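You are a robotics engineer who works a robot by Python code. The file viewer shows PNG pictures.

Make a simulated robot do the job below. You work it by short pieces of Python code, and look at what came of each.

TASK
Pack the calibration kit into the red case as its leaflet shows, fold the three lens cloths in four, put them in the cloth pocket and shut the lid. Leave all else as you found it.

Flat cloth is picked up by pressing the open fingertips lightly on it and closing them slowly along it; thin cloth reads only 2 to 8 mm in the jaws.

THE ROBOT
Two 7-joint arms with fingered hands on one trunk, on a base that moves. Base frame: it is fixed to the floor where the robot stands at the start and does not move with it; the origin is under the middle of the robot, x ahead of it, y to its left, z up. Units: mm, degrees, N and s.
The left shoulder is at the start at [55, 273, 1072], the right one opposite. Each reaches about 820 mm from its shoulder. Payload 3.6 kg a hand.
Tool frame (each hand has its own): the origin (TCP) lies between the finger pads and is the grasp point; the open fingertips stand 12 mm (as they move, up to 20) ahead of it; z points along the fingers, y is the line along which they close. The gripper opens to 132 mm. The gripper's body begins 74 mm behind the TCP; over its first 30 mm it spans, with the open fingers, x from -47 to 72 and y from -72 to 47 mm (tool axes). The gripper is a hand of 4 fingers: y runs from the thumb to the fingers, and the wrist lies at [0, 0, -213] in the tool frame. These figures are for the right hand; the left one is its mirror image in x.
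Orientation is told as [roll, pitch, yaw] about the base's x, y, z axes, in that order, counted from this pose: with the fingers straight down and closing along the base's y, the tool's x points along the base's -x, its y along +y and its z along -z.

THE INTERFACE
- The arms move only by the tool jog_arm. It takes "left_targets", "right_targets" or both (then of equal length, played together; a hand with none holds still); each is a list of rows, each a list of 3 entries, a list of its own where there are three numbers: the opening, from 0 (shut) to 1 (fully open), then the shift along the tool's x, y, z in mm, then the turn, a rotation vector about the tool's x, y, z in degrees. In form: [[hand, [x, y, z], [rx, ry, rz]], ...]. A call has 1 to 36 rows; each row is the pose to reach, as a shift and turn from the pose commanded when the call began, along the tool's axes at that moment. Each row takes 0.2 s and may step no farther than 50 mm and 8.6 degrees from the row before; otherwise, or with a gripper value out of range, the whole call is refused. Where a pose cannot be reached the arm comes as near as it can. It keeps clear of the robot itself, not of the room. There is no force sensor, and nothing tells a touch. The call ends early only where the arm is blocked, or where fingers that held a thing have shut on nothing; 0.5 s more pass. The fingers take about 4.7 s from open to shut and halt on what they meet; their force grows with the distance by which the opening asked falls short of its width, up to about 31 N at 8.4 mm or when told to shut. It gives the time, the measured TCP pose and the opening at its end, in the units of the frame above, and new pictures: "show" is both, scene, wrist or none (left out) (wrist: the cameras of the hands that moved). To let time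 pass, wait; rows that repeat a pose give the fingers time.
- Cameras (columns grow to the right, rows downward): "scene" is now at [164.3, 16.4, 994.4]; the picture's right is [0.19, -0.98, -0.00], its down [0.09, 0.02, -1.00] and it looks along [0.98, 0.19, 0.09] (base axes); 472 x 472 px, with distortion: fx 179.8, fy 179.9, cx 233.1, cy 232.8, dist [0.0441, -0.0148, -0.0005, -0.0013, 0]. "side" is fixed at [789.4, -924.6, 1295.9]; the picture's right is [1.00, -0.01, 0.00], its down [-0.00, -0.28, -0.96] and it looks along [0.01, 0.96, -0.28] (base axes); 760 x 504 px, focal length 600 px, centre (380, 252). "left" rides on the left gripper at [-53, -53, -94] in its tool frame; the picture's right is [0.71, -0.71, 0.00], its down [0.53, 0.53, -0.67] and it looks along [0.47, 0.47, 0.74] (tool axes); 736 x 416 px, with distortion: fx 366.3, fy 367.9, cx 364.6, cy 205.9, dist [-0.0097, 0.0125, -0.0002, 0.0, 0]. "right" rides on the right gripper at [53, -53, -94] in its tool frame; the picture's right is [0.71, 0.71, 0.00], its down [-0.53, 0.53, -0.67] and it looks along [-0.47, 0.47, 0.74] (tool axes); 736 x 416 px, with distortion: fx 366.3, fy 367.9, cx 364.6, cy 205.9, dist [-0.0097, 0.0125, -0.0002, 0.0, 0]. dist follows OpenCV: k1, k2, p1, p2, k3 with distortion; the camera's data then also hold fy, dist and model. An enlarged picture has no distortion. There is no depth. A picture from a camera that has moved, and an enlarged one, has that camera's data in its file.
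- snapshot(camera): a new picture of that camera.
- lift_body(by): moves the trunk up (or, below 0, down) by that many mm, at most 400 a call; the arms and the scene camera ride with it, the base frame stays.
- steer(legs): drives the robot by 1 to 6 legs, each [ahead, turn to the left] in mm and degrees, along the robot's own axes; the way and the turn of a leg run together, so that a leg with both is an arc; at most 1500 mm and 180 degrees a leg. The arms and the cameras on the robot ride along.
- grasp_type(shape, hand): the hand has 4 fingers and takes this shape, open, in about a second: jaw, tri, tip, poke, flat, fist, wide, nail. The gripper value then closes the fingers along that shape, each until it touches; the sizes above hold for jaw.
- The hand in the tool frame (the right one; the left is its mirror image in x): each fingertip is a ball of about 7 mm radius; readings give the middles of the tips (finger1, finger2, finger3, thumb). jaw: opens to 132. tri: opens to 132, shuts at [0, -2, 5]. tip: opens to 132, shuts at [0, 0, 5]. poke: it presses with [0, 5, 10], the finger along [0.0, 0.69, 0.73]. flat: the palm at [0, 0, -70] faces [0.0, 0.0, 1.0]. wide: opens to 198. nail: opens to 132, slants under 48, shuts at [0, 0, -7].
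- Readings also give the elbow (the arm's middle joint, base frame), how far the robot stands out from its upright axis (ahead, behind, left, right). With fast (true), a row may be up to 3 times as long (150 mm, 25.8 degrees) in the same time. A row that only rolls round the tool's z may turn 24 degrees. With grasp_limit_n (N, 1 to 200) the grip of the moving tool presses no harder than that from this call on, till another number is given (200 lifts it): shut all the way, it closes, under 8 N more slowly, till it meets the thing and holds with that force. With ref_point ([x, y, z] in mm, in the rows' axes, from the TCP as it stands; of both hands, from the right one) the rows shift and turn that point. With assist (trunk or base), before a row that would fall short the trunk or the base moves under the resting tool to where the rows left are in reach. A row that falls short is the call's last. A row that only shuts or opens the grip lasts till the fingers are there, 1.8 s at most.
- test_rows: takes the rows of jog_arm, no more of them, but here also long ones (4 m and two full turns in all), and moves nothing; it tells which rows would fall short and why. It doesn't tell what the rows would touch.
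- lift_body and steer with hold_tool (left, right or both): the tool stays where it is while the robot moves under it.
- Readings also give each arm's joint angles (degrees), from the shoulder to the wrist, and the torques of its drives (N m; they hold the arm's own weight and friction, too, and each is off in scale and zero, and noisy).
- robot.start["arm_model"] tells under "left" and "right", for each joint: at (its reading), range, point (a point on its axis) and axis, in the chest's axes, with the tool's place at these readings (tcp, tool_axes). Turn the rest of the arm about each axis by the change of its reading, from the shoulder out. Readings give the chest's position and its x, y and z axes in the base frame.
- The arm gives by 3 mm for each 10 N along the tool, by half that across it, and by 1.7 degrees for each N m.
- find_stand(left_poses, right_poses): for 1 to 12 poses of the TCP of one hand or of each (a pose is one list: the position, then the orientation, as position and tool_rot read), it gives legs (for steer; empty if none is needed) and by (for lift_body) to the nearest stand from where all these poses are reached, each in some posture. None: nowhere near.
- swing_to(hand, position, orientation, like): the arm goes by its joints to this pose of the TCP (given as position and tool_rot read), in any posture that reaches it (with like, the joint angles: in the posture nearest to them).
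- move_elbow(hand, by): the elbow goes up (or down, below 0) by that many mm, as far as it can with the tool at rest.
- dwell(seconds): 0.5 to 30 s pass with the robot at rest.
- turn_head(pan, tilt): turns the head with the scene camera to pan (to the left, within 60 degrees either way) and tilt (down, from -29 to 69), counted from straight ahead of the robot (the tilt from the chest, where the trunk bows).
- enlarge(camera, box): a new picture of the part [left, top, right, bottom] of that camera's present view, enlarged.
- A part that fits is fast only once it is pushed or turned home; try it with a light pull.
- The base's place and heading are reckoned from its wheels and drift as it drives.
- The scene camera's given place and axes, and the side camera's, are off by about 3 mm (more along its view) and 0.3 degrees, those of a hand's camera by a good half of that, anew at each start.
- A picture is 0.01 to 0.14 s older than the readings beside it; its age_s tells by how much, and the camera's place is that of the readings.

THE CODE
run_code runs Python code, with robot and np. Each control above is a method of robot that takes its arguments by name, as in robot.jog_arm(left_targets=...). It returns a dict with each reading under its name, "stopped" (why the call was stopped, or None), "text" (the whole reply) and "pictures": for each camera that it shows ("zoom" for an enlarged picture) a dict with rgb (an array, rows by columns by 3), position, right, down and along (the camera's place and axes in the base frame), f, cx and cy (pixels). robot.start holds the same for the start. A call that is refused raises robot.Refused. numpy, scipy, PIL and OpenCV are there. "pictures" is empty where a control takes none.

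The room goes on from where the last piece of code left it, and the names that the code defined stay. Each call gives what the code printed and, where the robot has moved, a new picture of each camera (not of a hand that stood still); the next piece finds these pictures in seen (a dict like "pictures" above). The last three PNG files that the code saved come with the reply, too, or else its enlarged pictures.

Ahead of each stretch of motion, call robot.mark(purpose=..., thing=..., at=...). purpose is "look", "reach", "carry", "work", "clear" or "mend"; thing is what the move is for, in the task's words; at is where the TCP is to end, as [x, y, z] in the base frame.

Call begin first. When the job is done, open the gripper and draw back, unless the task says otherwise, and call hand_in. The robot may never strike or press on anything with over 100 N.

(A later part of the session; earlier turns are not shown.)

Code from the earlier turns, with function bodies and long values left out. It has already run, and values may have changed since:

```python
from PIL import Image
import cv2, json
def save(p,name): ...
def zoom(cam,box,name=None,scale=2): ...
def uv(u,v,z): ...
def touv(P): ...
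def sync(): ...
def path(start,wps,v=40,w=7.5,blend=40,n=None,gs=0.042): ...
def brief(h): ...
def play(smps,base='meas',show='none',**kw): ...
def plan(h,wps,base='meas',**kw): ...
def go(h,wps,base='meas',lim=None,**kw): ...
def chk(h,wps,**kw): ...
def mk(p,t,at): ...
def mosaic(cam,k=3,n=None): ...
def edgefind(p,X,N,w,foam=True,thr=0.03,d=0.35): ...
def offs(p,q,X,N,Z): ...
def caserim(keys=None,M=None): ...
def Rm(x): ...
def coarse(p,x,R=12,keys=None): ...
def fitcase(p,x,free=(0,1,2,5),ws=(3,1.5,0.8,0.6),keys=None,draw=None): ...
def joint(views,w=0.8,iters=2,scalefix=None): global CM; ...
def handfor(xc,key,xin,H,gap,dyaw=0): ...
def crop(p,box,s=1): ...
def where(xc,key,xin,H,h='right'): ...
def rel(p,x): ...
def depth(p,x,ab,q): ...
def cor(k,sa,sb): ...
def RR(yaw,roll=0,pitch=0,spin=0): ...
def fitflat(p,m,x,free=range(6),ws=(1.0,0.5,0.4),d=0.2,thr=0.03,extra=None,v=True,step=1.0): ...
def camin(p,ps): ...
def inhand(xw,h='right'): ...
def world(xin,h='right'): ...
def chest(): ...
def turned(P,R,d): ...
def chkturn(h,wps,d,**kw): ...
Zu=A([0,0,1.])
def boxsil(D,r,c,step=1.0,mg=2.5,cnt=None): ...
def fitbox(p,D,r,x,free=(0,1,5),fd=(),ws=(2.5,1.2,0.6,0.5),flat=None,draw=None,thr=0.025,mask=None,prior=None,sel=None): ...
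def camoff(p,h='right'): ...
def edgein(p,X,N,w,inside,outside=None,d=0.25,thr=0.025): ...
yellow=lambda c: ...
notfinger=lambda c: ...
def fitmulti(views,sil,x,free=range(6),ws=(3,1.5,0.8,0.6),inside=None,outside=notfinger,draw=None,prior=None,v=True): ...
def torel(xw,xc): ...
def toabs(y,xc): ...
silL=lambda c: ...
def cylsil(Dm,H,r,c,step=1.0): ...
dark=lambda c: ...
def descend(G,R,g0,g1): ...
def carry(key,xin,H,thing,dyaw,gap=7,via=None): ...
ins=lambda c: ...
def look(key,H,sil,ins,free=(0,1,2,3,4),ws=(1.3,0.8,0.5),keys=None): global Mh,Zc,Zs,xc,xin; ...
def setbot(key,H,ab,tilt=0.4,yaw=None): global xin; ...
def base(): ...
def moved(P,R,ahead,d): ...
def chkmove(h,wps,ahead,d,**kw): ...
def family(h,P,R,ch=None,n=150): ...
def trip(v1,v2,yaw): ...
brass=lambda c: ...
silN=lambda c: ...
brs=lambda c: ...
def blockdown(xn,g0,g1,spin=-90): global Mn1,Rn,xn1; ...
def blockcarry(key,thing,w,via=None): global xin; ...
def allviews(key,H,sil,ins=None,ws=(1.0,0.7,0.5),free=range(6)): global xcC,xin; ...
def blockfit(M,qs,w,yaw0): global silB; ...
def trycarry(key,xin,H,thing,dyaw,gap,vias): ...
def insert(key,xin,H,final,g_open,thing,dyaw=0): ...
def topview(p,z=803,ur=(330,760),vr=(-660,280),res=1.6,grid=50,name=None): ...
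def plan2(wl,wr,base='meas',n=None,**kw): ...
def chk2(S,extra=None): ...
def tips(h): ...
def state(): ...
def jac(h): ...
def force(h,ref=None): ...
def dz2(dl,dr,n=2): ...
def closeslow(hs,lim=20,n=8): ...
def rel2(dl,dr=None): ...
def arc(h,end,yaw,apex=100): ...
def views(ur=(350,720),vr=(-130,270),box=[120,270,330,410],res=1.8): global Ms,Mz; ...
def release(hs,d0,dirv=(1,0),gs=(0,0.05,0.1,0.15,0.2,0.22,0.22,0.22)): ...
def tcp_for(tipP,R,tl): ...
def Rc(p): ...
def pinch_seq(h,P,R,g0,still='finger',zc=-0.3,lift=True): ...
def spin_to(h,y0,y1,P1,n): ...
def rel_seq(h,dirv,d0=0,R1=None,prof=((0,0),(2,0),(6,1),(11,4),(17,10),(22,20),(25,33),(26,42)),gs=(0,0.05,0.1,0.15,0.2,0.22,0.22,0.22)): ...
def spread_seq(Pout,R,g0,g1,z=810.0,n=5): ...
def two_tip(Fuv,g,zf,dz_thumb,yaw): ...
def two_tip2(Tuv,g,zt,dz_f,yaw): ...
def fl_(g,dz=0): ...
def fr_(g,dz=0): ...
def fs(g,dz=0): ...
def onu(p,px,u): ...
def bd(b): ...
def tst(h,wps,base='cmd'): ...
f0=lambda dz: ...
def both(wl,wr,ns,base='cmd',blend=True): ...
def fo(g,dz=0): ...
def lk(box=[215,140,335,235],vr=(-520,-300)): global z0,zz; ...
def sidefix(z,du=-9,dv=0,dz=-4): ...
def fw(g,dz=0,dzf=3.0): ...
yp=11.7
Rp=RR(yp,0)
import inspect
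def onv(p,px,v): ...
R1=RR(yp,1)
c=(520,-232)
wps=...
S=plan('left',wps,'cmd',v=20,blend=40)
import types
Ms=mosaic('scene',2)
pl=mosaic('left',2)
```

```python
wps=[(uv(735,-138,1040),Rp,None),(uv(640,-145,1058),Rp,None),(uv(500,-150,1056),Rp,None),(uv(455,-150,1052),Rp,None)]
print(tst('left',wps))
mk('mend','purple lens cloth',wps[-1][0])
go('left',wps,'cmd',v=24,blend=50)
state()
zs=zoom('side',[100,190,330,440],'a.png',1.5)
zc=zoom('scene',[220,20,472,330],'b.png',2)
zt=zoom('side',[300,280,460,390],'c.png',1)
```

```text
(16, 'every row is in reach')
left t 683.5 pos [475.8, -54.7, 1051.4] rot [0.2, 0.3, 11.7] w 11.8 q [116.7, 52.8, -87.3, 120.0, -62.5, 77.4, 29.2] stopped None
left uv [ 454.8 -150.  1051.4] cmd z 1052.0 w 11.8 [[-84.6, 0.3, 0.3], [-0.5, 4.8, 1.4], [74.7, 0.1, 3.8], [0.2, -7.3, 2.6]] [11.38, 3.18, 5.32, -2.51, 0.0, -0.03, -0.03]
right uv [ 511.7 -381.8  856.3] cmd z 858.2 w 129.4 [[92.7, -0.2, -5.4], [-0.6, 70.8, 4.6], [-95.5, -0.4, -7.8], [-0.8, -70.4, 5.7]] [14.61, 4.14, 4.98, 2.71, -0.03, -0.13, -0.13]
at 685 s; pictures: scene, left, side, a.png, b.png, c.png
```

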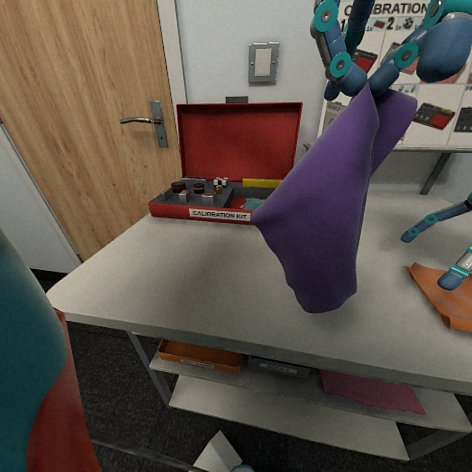

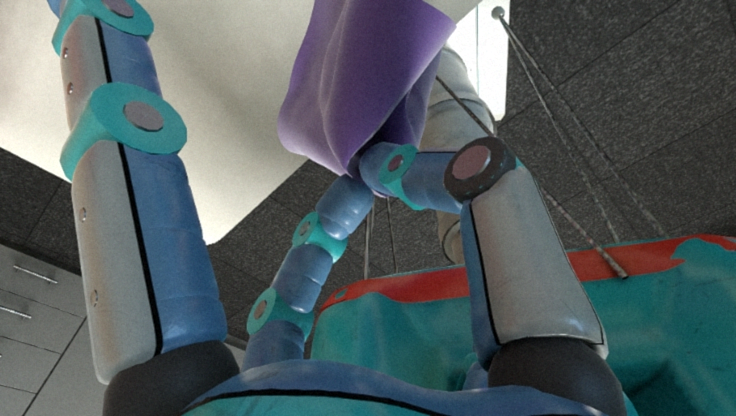

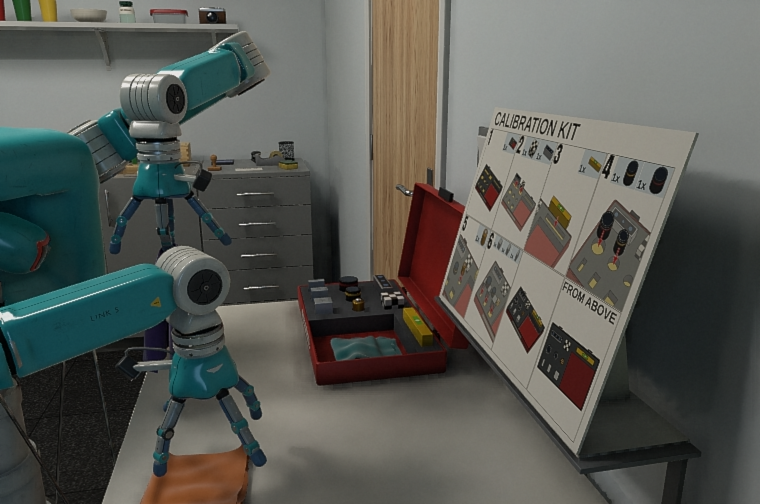

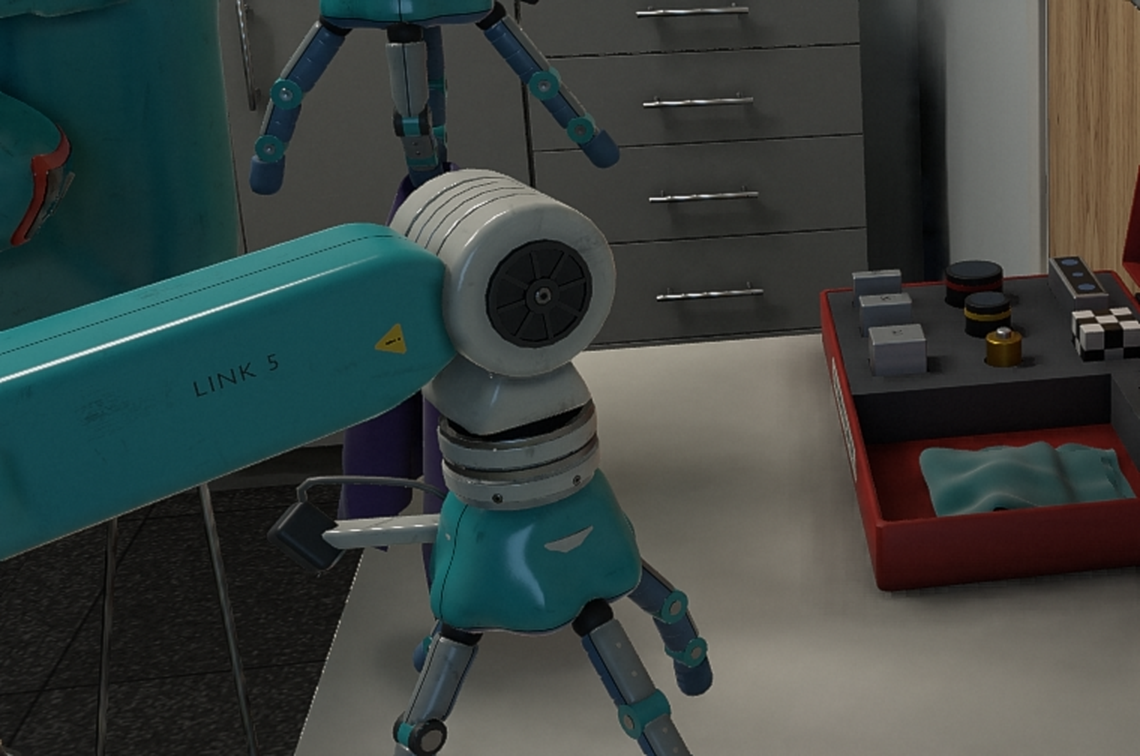

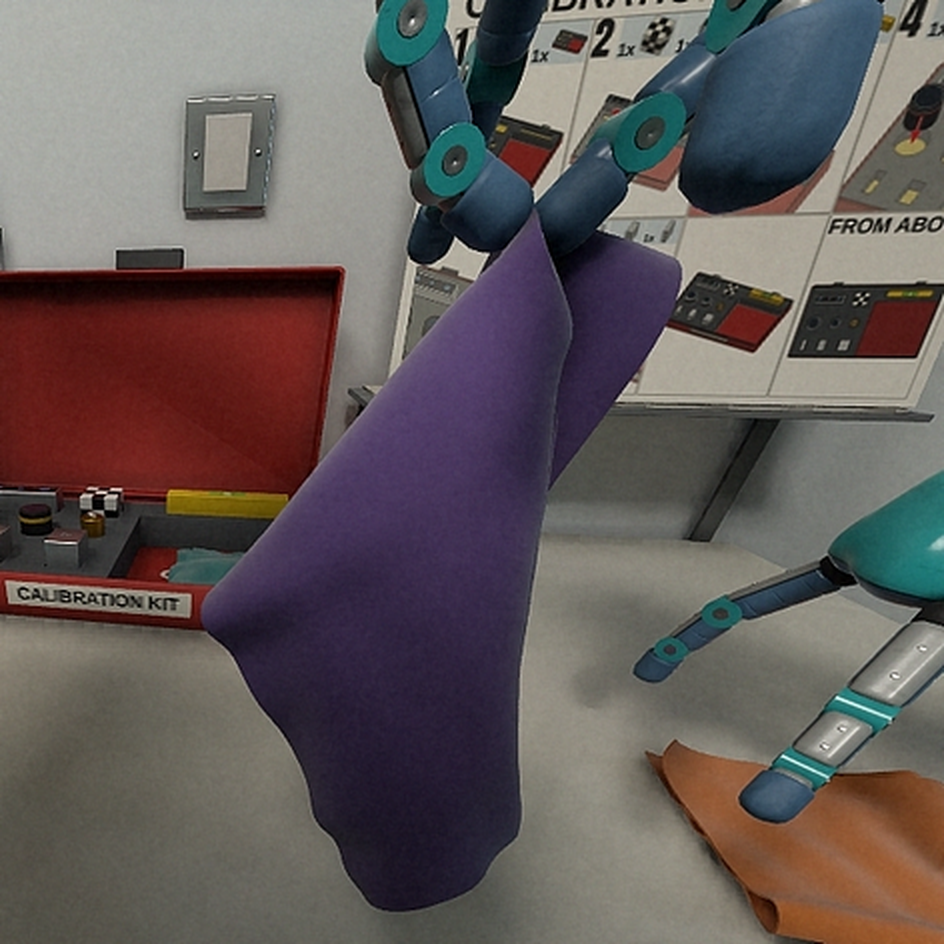

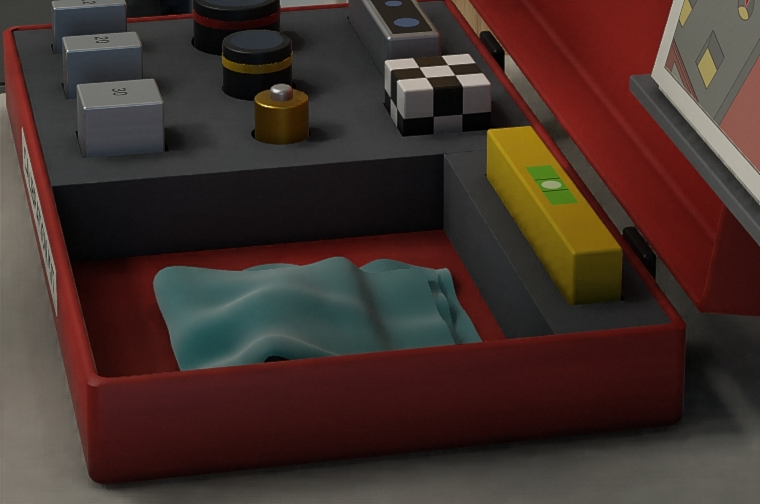

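```python
Ry=RR(yp+55)
wps=[(uv(458,-195,1045),RR(yp+35),None),(uv(462,-205,1024),Ry,None),(uv(478,-180,990),Ry,None),(uv(510,-133,935),Ry,None),(uv(538,-92,885),Ry,None),(uv(556,-66,852),Ry,None)]
print(tst('left',wps))
mk('mend','purple lens cloth',wps[-1][0])
go('left',wps,'cmd',v=20,blend=30)
state()
zc=zoom('scene',[190,170,440,360],'b.png',2)
Ms=mosaic('scene',2)
im=topview(Ms,z=805,ur=(360,700),vr=(-380,80),res=2.2,name='a.png')
pl=mosaic('left',2); save(pl,'c.png')
```

```text
(19, 'every row is in reach')
left t 691.0 pos [558.1, 47.8, 850.9] rot [0.2, 0.1, 66.5] w 11.8 q [102.4, 59.7, -117.4, 121.9, -89.8, 51.8, 74.4] stopped None
left uv [556.2 -66.4 850.9] cmd z 852.0 w 11.8 [[-84.6, 0.3, 0.3], [-0.5, 4.8, 1.4], [74.7, 0.1, 3.8], [0.2, -7.3, 2.6]] [12.2, 3.11, 4.35, -0.29, -0.09, 0.0, 0.09]
right uv [ 511.7 -381.8  856.2] cmd z 858.2 w 129.4 [[92.7, -0.2, -5.4], [-0.6, 70.8, 4.6], [-95.5, -0.4, -7.8], [-0.8, -70.4, 5.7]] [14.53, 3.89, 5.29, 2.32, -0.09, -0.17, -0.05]
at 691 s; pictures: scene, left, side, b.png, a.png, c.png
```

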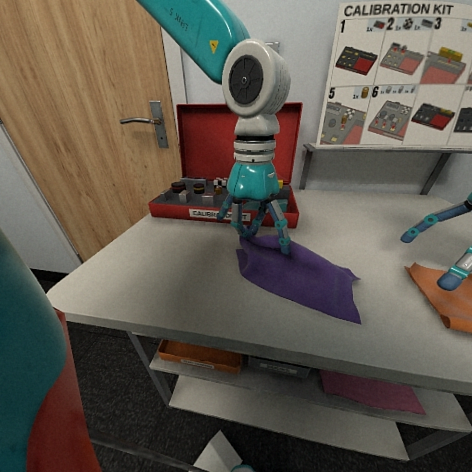

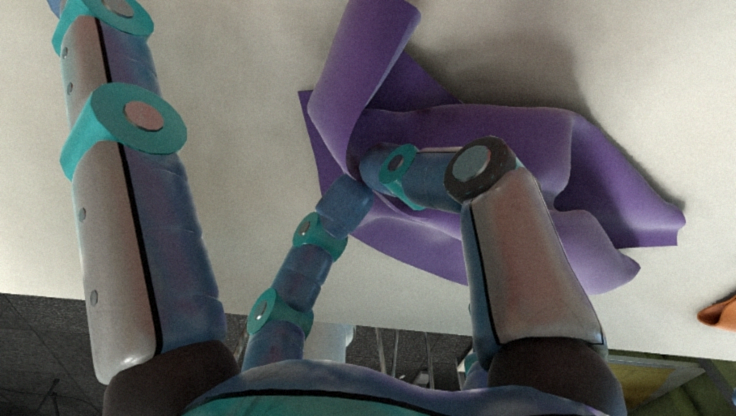

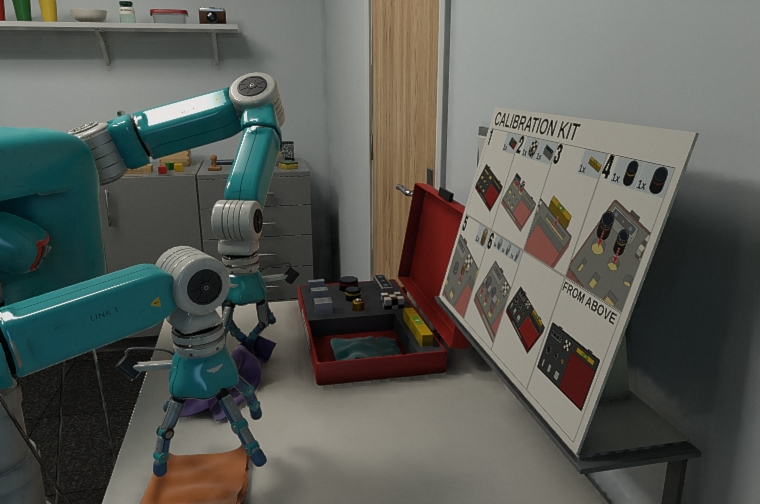

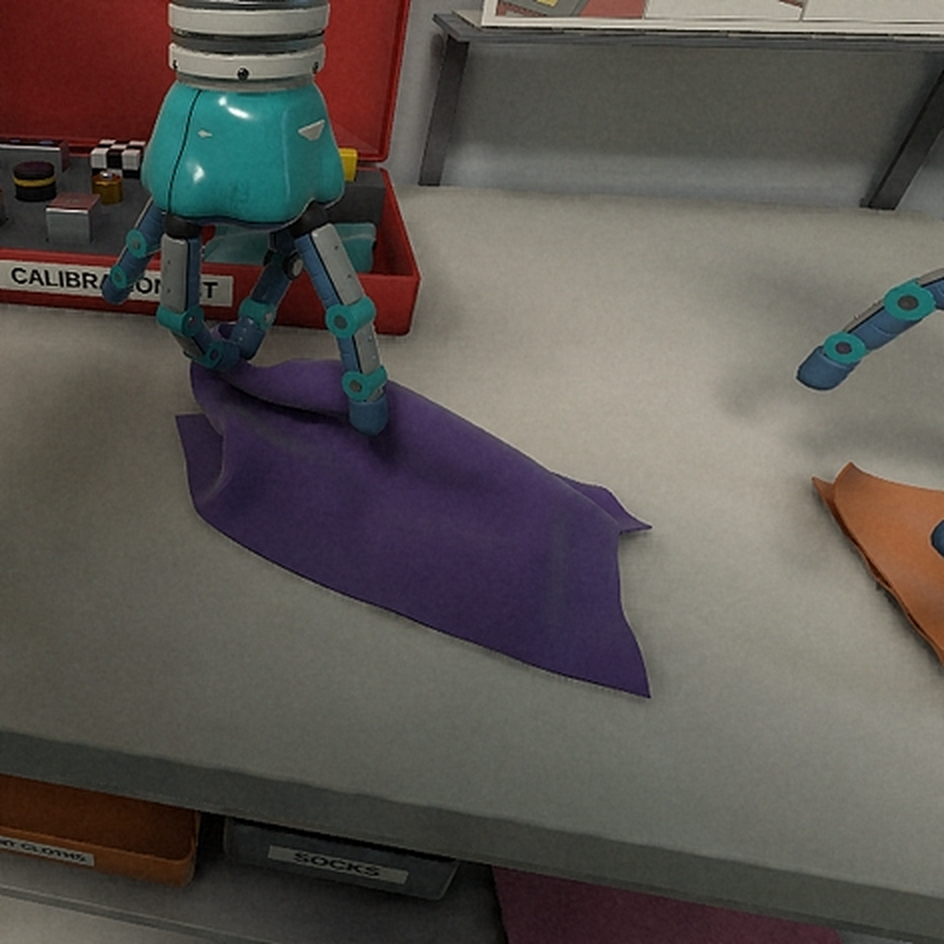

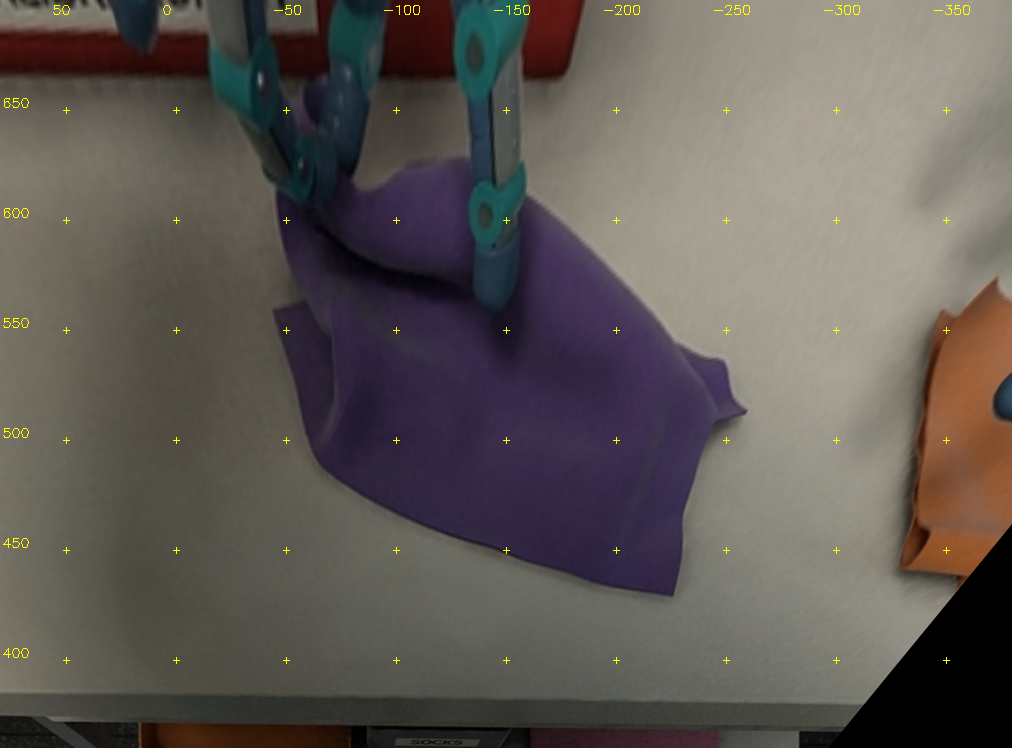

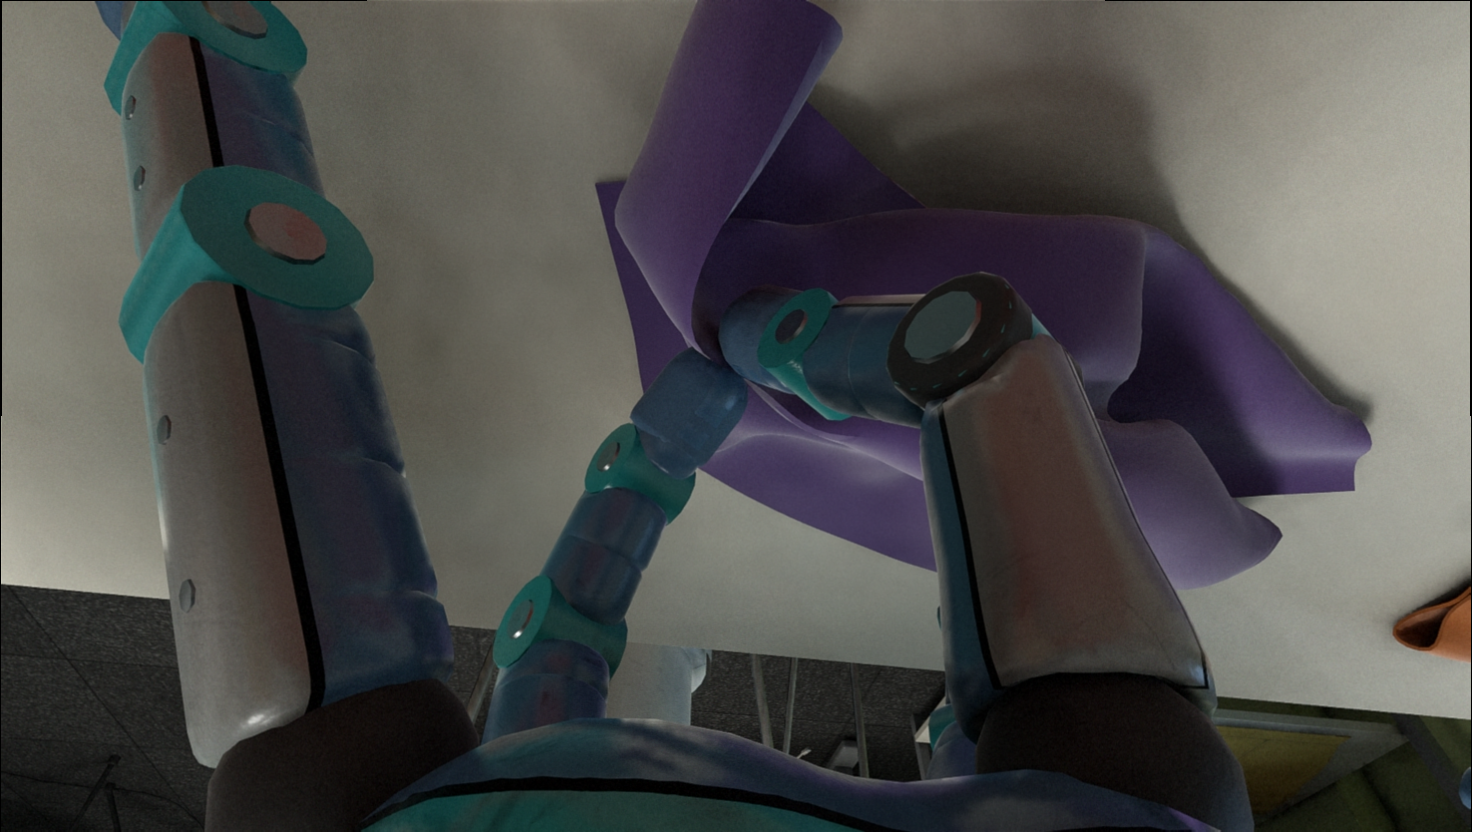

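```python
S=plan('left',[(uv(575,-88,846),Ry,None),(uv(592,-108,836),Ry,None)],'cmd',v=14,blend=10)
P=S[-1][0]
S+=[(P+Zu*dz,Ry,g) for dz,g in [(0,0.05),(0,0.1),(1,0.15),(3,0.18),(10,0.18),(24,0.18),(42,0.18)]]
S+=path(S[-1],[(uv(575,-70,905),RR(yp+35),0.18),(uv(560,-30,905),RR(yp+15),0.18)],v=25,blend=20)
mk('mend','purple lens cloth',S[-1][0])
play({'left':S},'cmd')
state()
zc=zoom('scene',[190,170,440,360],'b.png',2)
Ms=mosaic('scene',2); pl=mosaic('left',2); save(pl,'c.png')
Image.fromarray(np.hstack([topview(Ms,z=804,ur=(380,700),vr=(-320,30),res=2.0),topview(pl,z=804,ur=(380,700),vr=(-320,30),res=2.0)])).save('a.png')
```

```text
left t 696.0 pos [554.5, 84.1, 904.7] rot [-0.1, 0.1, 26.6] w 23.5 q [106.9, 71.7, -114.6, 128.6, -84.9, 58.6, 28.3] stopped None
left uv [560.  -30.1 904.7] cmd z 905.0 w 23.5 [[-96.1, 0.0, -9.0], [0.4, 19.2, 5.5], [96.2, -0.3, -9.5], [0.0, -19.1, 4.8]] [11.2, 1.8, 4.9, -0.69, 0.08, 0.0, 0.06]
right uv [ 511.7 -381.7  856.2] cmd z 858.2 w 129.4 [[92.7, -0.2, -5.4], [-0.6, 70.8, 4.6], [-95.5, -0.4, -7.8], [-0.8, -70.4, 5.7]] [14.39, 3.88, 5.09, 2.42, -0.06, -0.14, -0.06]
at 696 s; pictures: scene, left, side, b.png, c.png, a.png
```

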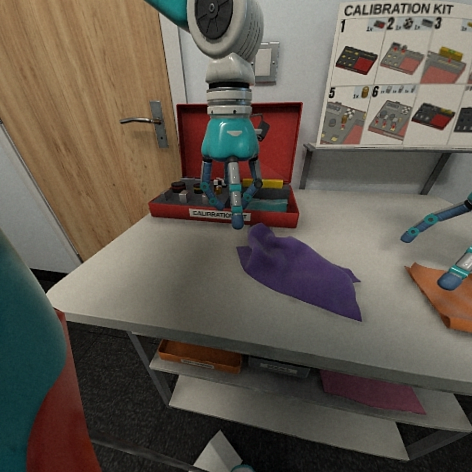

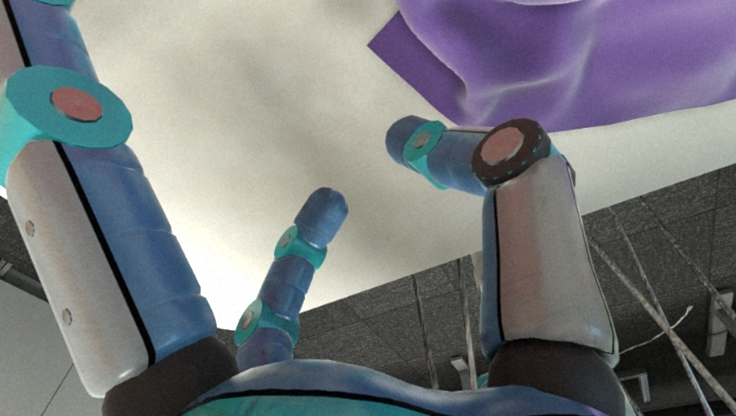

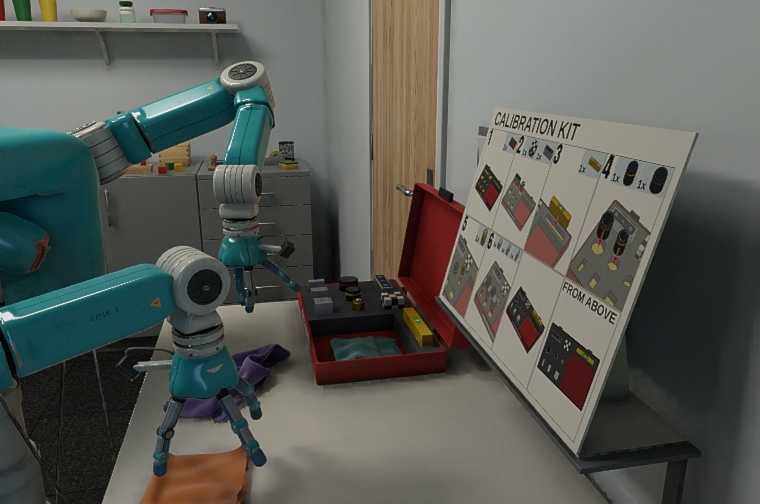

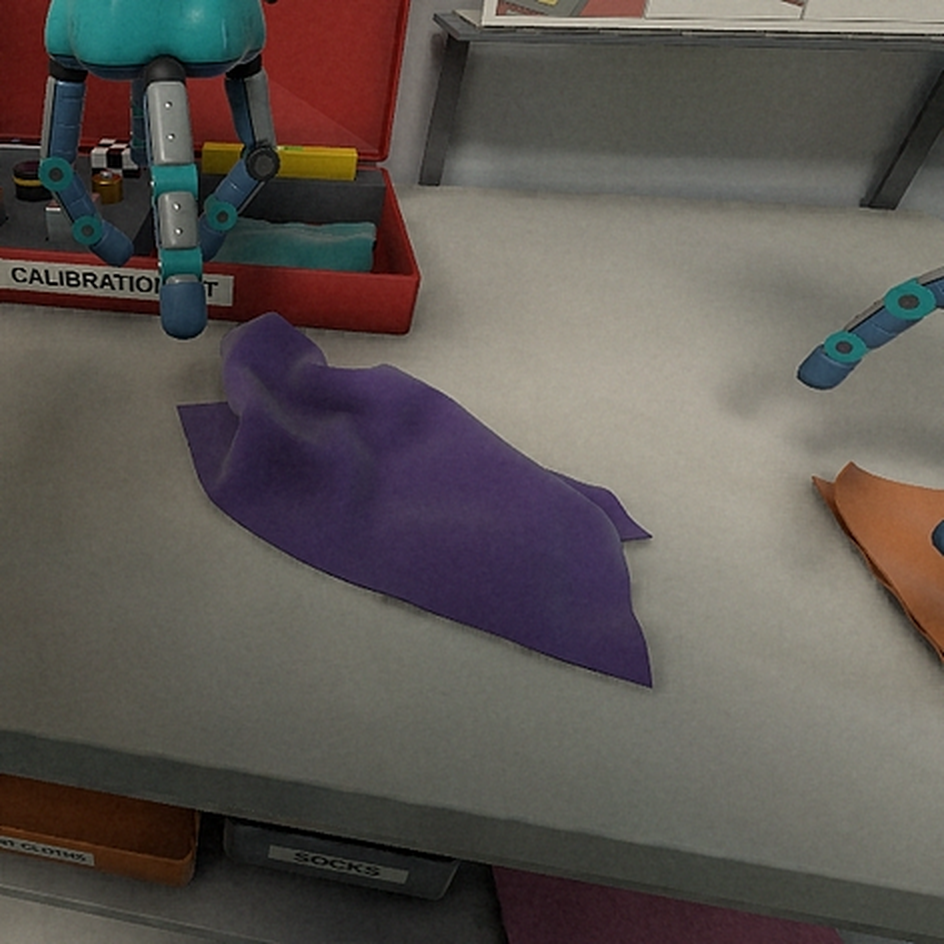

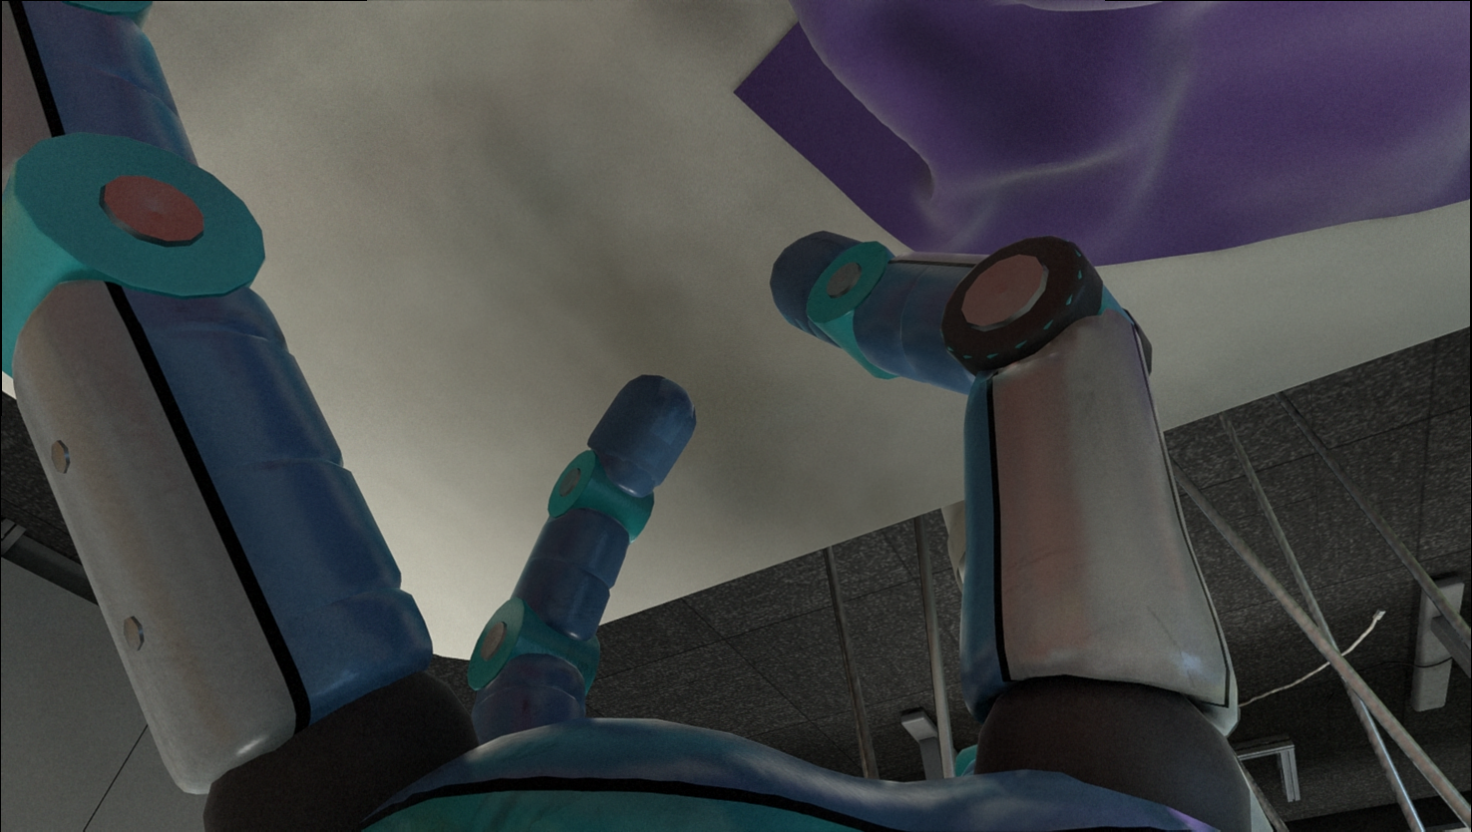

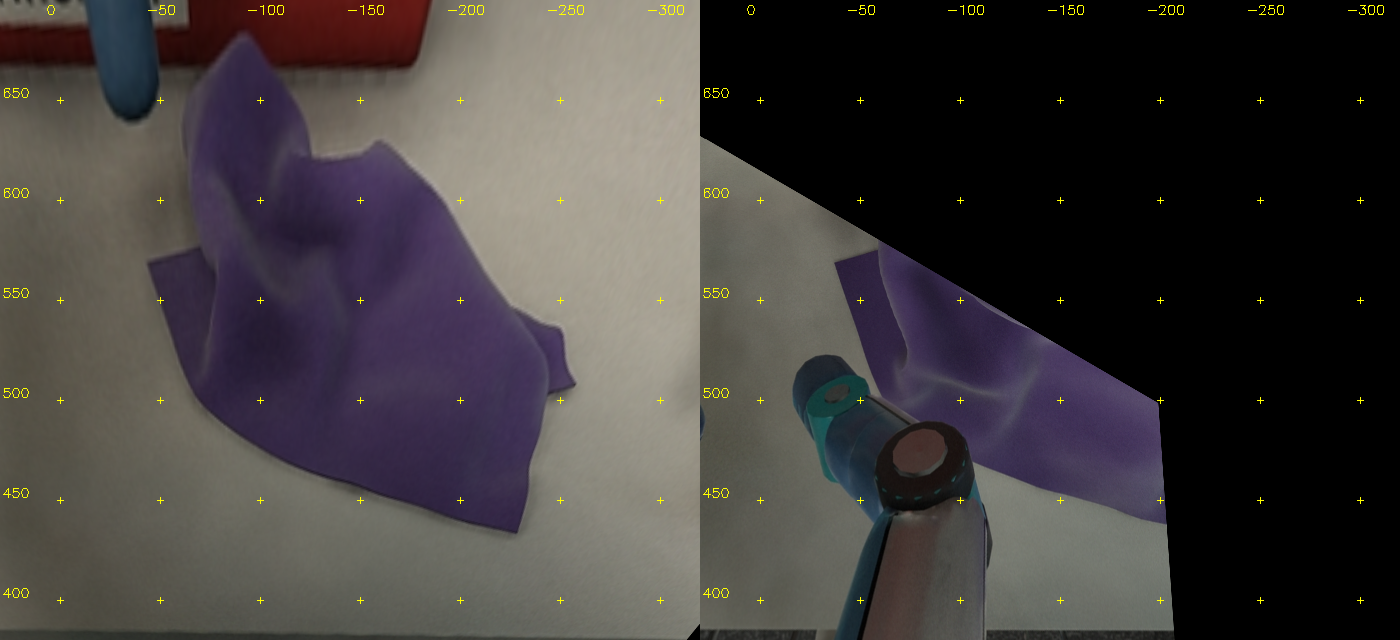

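```python
yL=20.6-78.3; yR=76-78.3
wl=[(uv(553,-45,885),RR(-15),0.18),(uv(549,-54.5,846),RR(yL),0.18)]
wr=[(uv(490,-310,872),RR(-25),0.62),(uv(462,-235,868),RR(-8),0.3),(uv(451.8,-206.2,846),RR(yR),0.18)]
S=plan2(wl,wr,'cmd',v=36,gs=0.055)
print(len(S['left'])); chk2(S)
mk('mend','purple lens cloth',wl[-1][0])
play(S,'cmd'); state()
pl=mosaic('left',2); pr=mosaic('right',2)
a=topview(pl,z=803,ur=(490,610),vr=(-120,0),res=5,grid=10); b=topview(pr,z=803,ur=(400,520),vr=(-270,-150),res=5,grid=10)
for im,h,u1,v1 in((a,'left',610,0),(b,'right',520,-150)):
    for t in tips(h)[[1,3]]:
        q=touv(t); cv2.circle(im,(int((v1-q[1])*5),int((u1-q[0])*5)),35,(0,255,0),1)
Image.fromarray(np.hstack([a,b])).save('a.png')
```

```text
14
['every row is in reach']
left t 699.3 pos [549.1, 58.1, 845.2] rot [-0.1, 0.2, -57.5] w 23.5 q [99.1, 61.8, -115.0, 124.4, -93.5, 53.9, -47.7] stopped None
right t 699.3 pos [484.2, -110.7, 844.0] rot [0.1, -0.2, -2.2] w 24.4 q [72.4, 8.2, -67.6, 89.0, 68.1, -96.4, -18.9] stopped None
left uv [549.5 -54.5 845.2] cmd z 846.0 w 23.5 [[-96.1, 0.0, -9.0], [0.4, 19.2, 5.5], [96.2, -0.3, -9.5], [0.0, -19.1, 4.8]] [11.65, 2.93, 4.48, 0.09, 0.01, -0.02, 0.05]
right uv [ 451.7 -206.6  844. ] cmd z 846.0 w 24.4 [[94.3, -0.3, -7.6], [-0.4, 10.3, 1.2], [-91.9, -0.5, -5.1], [-0.2, -14.1, 1.6]] [11.63, 2.71, 4.76, 2.14, -0.12, -0.13, -0.03]
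at 699 s; pictures: scene, right, left, side, a.png
```

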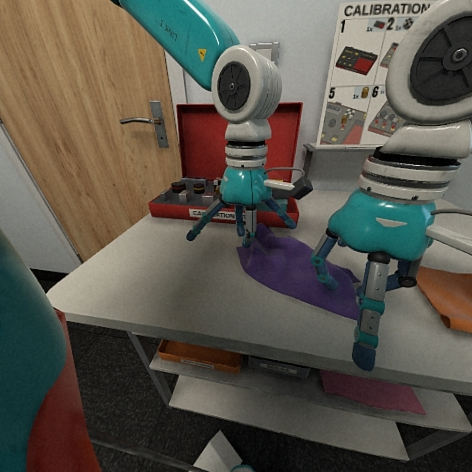

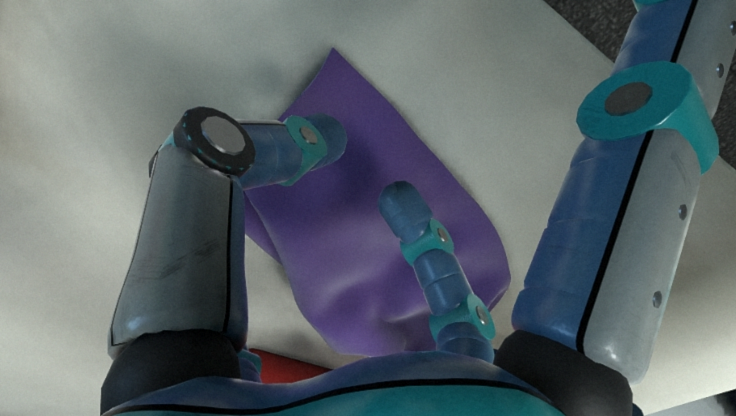

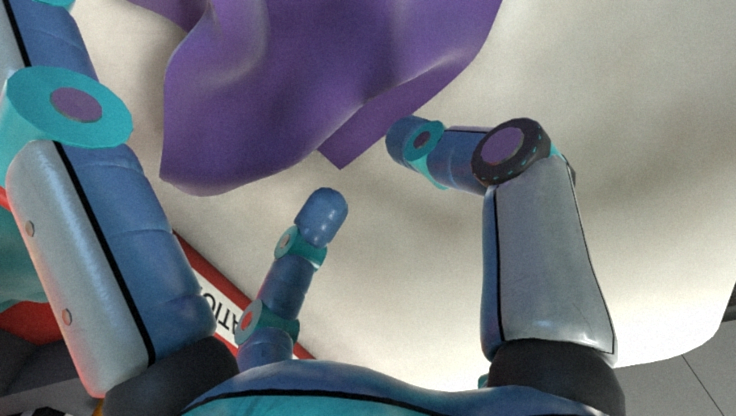

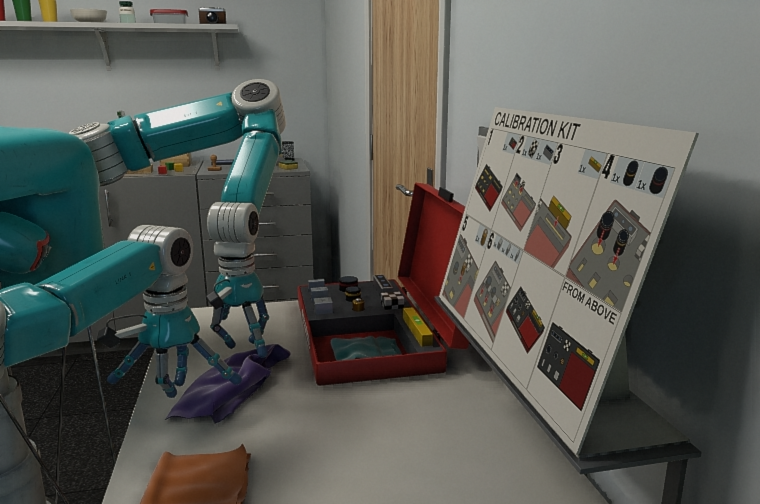

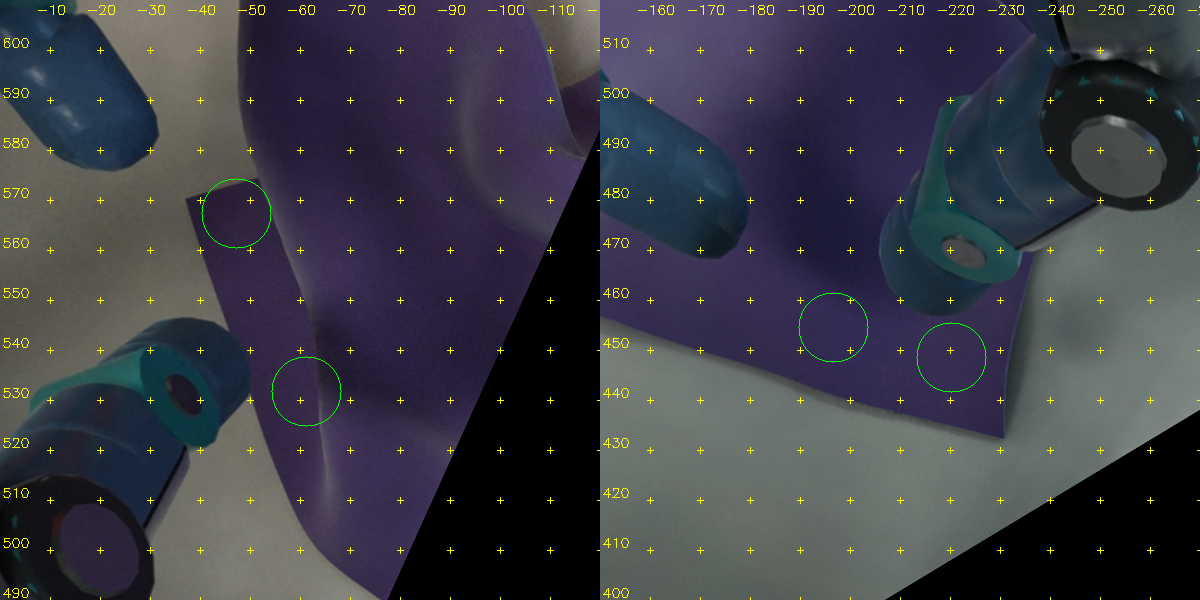

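```python
RL=RR(yL); RRt=RR(73-78.3)
PL=uv(546.4,-55.6,811.5); PR=uv(452.8,-206.8,811.5)
SL=[(PL+Zu*dz,RL,0.2) for dz in (27,16,8,3,0,0)]+pinch_seq('left',PL,RL,0.2,still='thumb')
SR=[(PR+Zu*dz,RRt,0.2) for dz in (27,16,8,3,0,0)]+pinch_seq('right',PR,RRt,0.2,still='finger')
print([round(s[2],2) for s in SL])
mk('mend','purple lens cloth',PL)
play({'left':SL,'right':SR},'cmd',grasp_limit_n=18); state()
pl=zoom('left',[180,40,560,300],None,1); pr=zoom('right',[180,40,560,300],None,1)
Image.fromarray(np.vstack([pl['rgb'],pr['rgb']])).save('a.png')
```

```text
[0.2, 0.2, 0.2, 0.2, 0.2, 0.2, 0.18, 0.16, 0.14, 0.12, 0.1, 0.1, 0.1, 0.0, 0.0]
left t 702.8 pos [535.4, 48.9, 819.6] rot [0.0, 0.2, -57.5] w 0.0 q [96.9, 57.8, -115.9, 124.4, -98.2, 52.2, -41.8] stopped None
right t 702.8 pos [486.4, -97.9, 818.9] rot [0.1, -0.2, -5.4] w 11.8 q [70.9, 5.3, -69.2, 85.1, 65.7, -94.4, -16.7] stopped None
left uv [534.2 -60.7 819.6] cmd z 820.2 w 0.0 [[-96.1, 0.0, -9.0], [0.0, 6.1, 8.7], [95.7, 0.2, -10.2], [0.2, -5.4, 7.5]] [12.24, 3.2, 4.47, -0.2, 0.09, 0.01, 0.04]
right uv [ 456.4 -194.5  818.9] cmd z 820.2 w 11.8 [[75.7, 0.0, 4.4], [-0.6, 5.1, 0.8], [-80.2, -1.2, 3.2], [-0.5, -6.8, 3.0]] [11.97, 1.83, 5.36, 2.36, -0.03, -0.21, -0.13]
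at 703 s; pictures: scene, right, left, side, a.png
```

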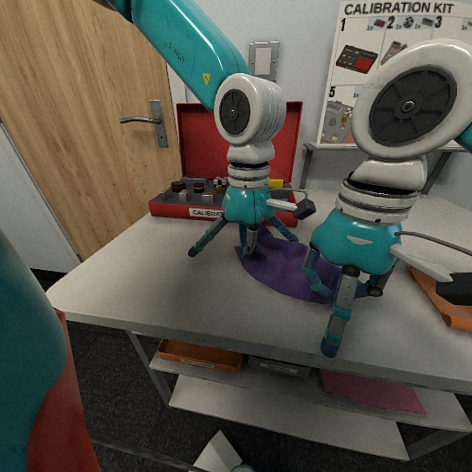

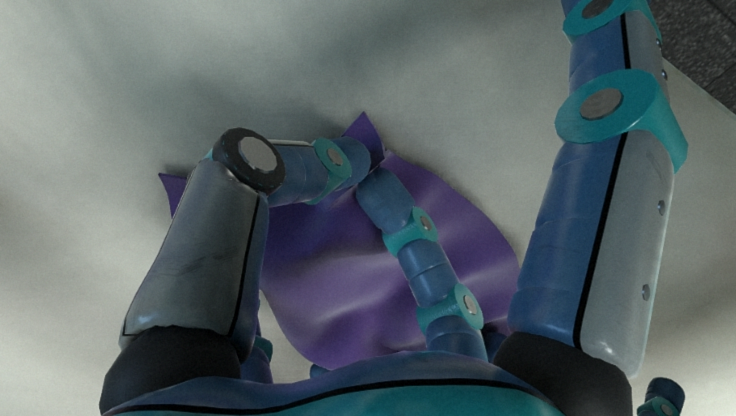

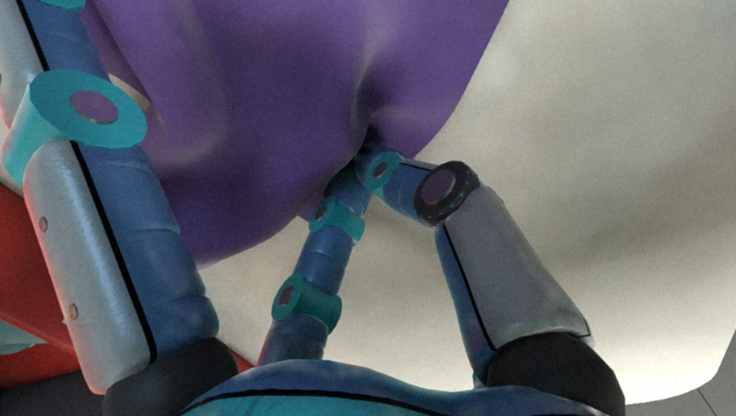

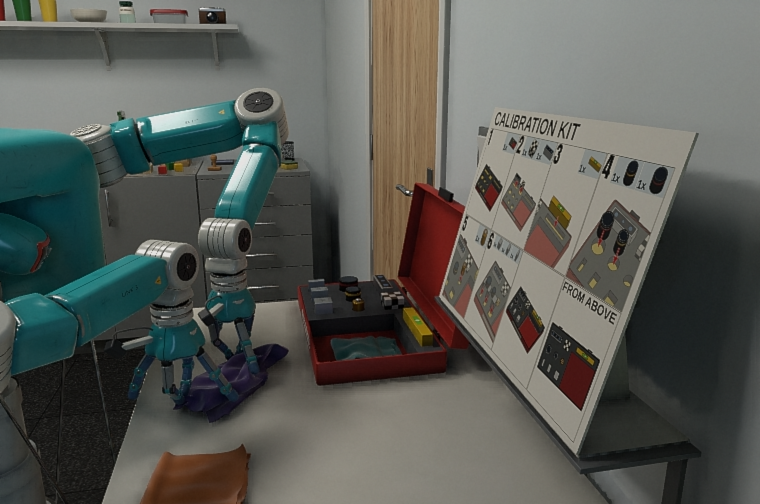

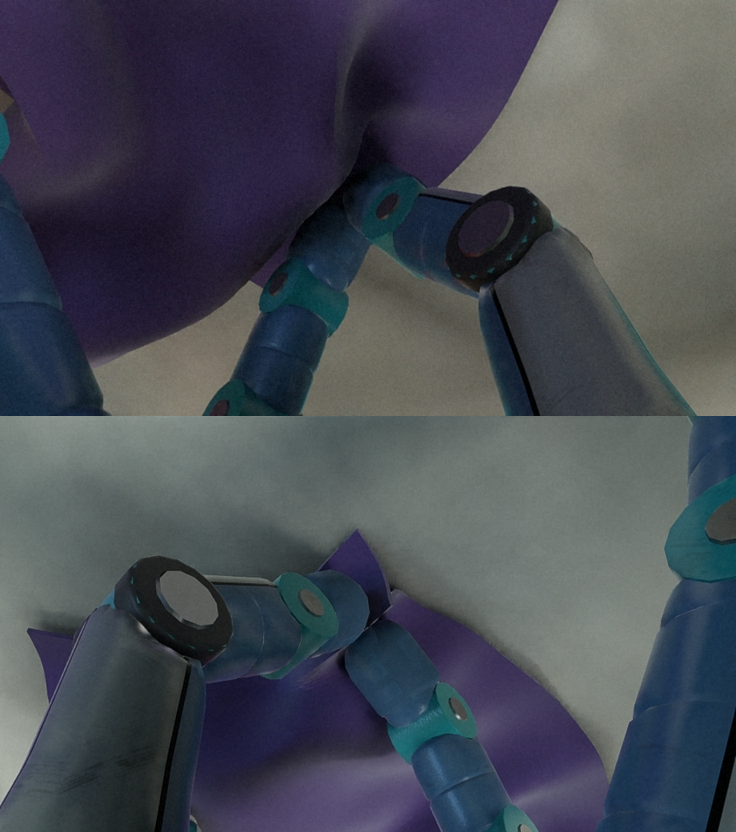

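```python
pl=mosaic('left',2); Ms=mosaic('scene',3)
a=topview(pl,z=803,ur=(470,610),vr=(-130,10),res=4.5,grid=10); b=topview(Ms,z=803,ur=(470,610),vr=(-130,10),res=4.5,grid=10)
Image.fromarray(np.hstack([a,b])).save('a.png')
zc=zoom('scene',[215,205,315,305],'b.png',1.6)
zs=zoom('side',[170,320,300,430],'c.png',1.4)
```

```text
at 710 s; pictures: a.png, b.png, c.png
```

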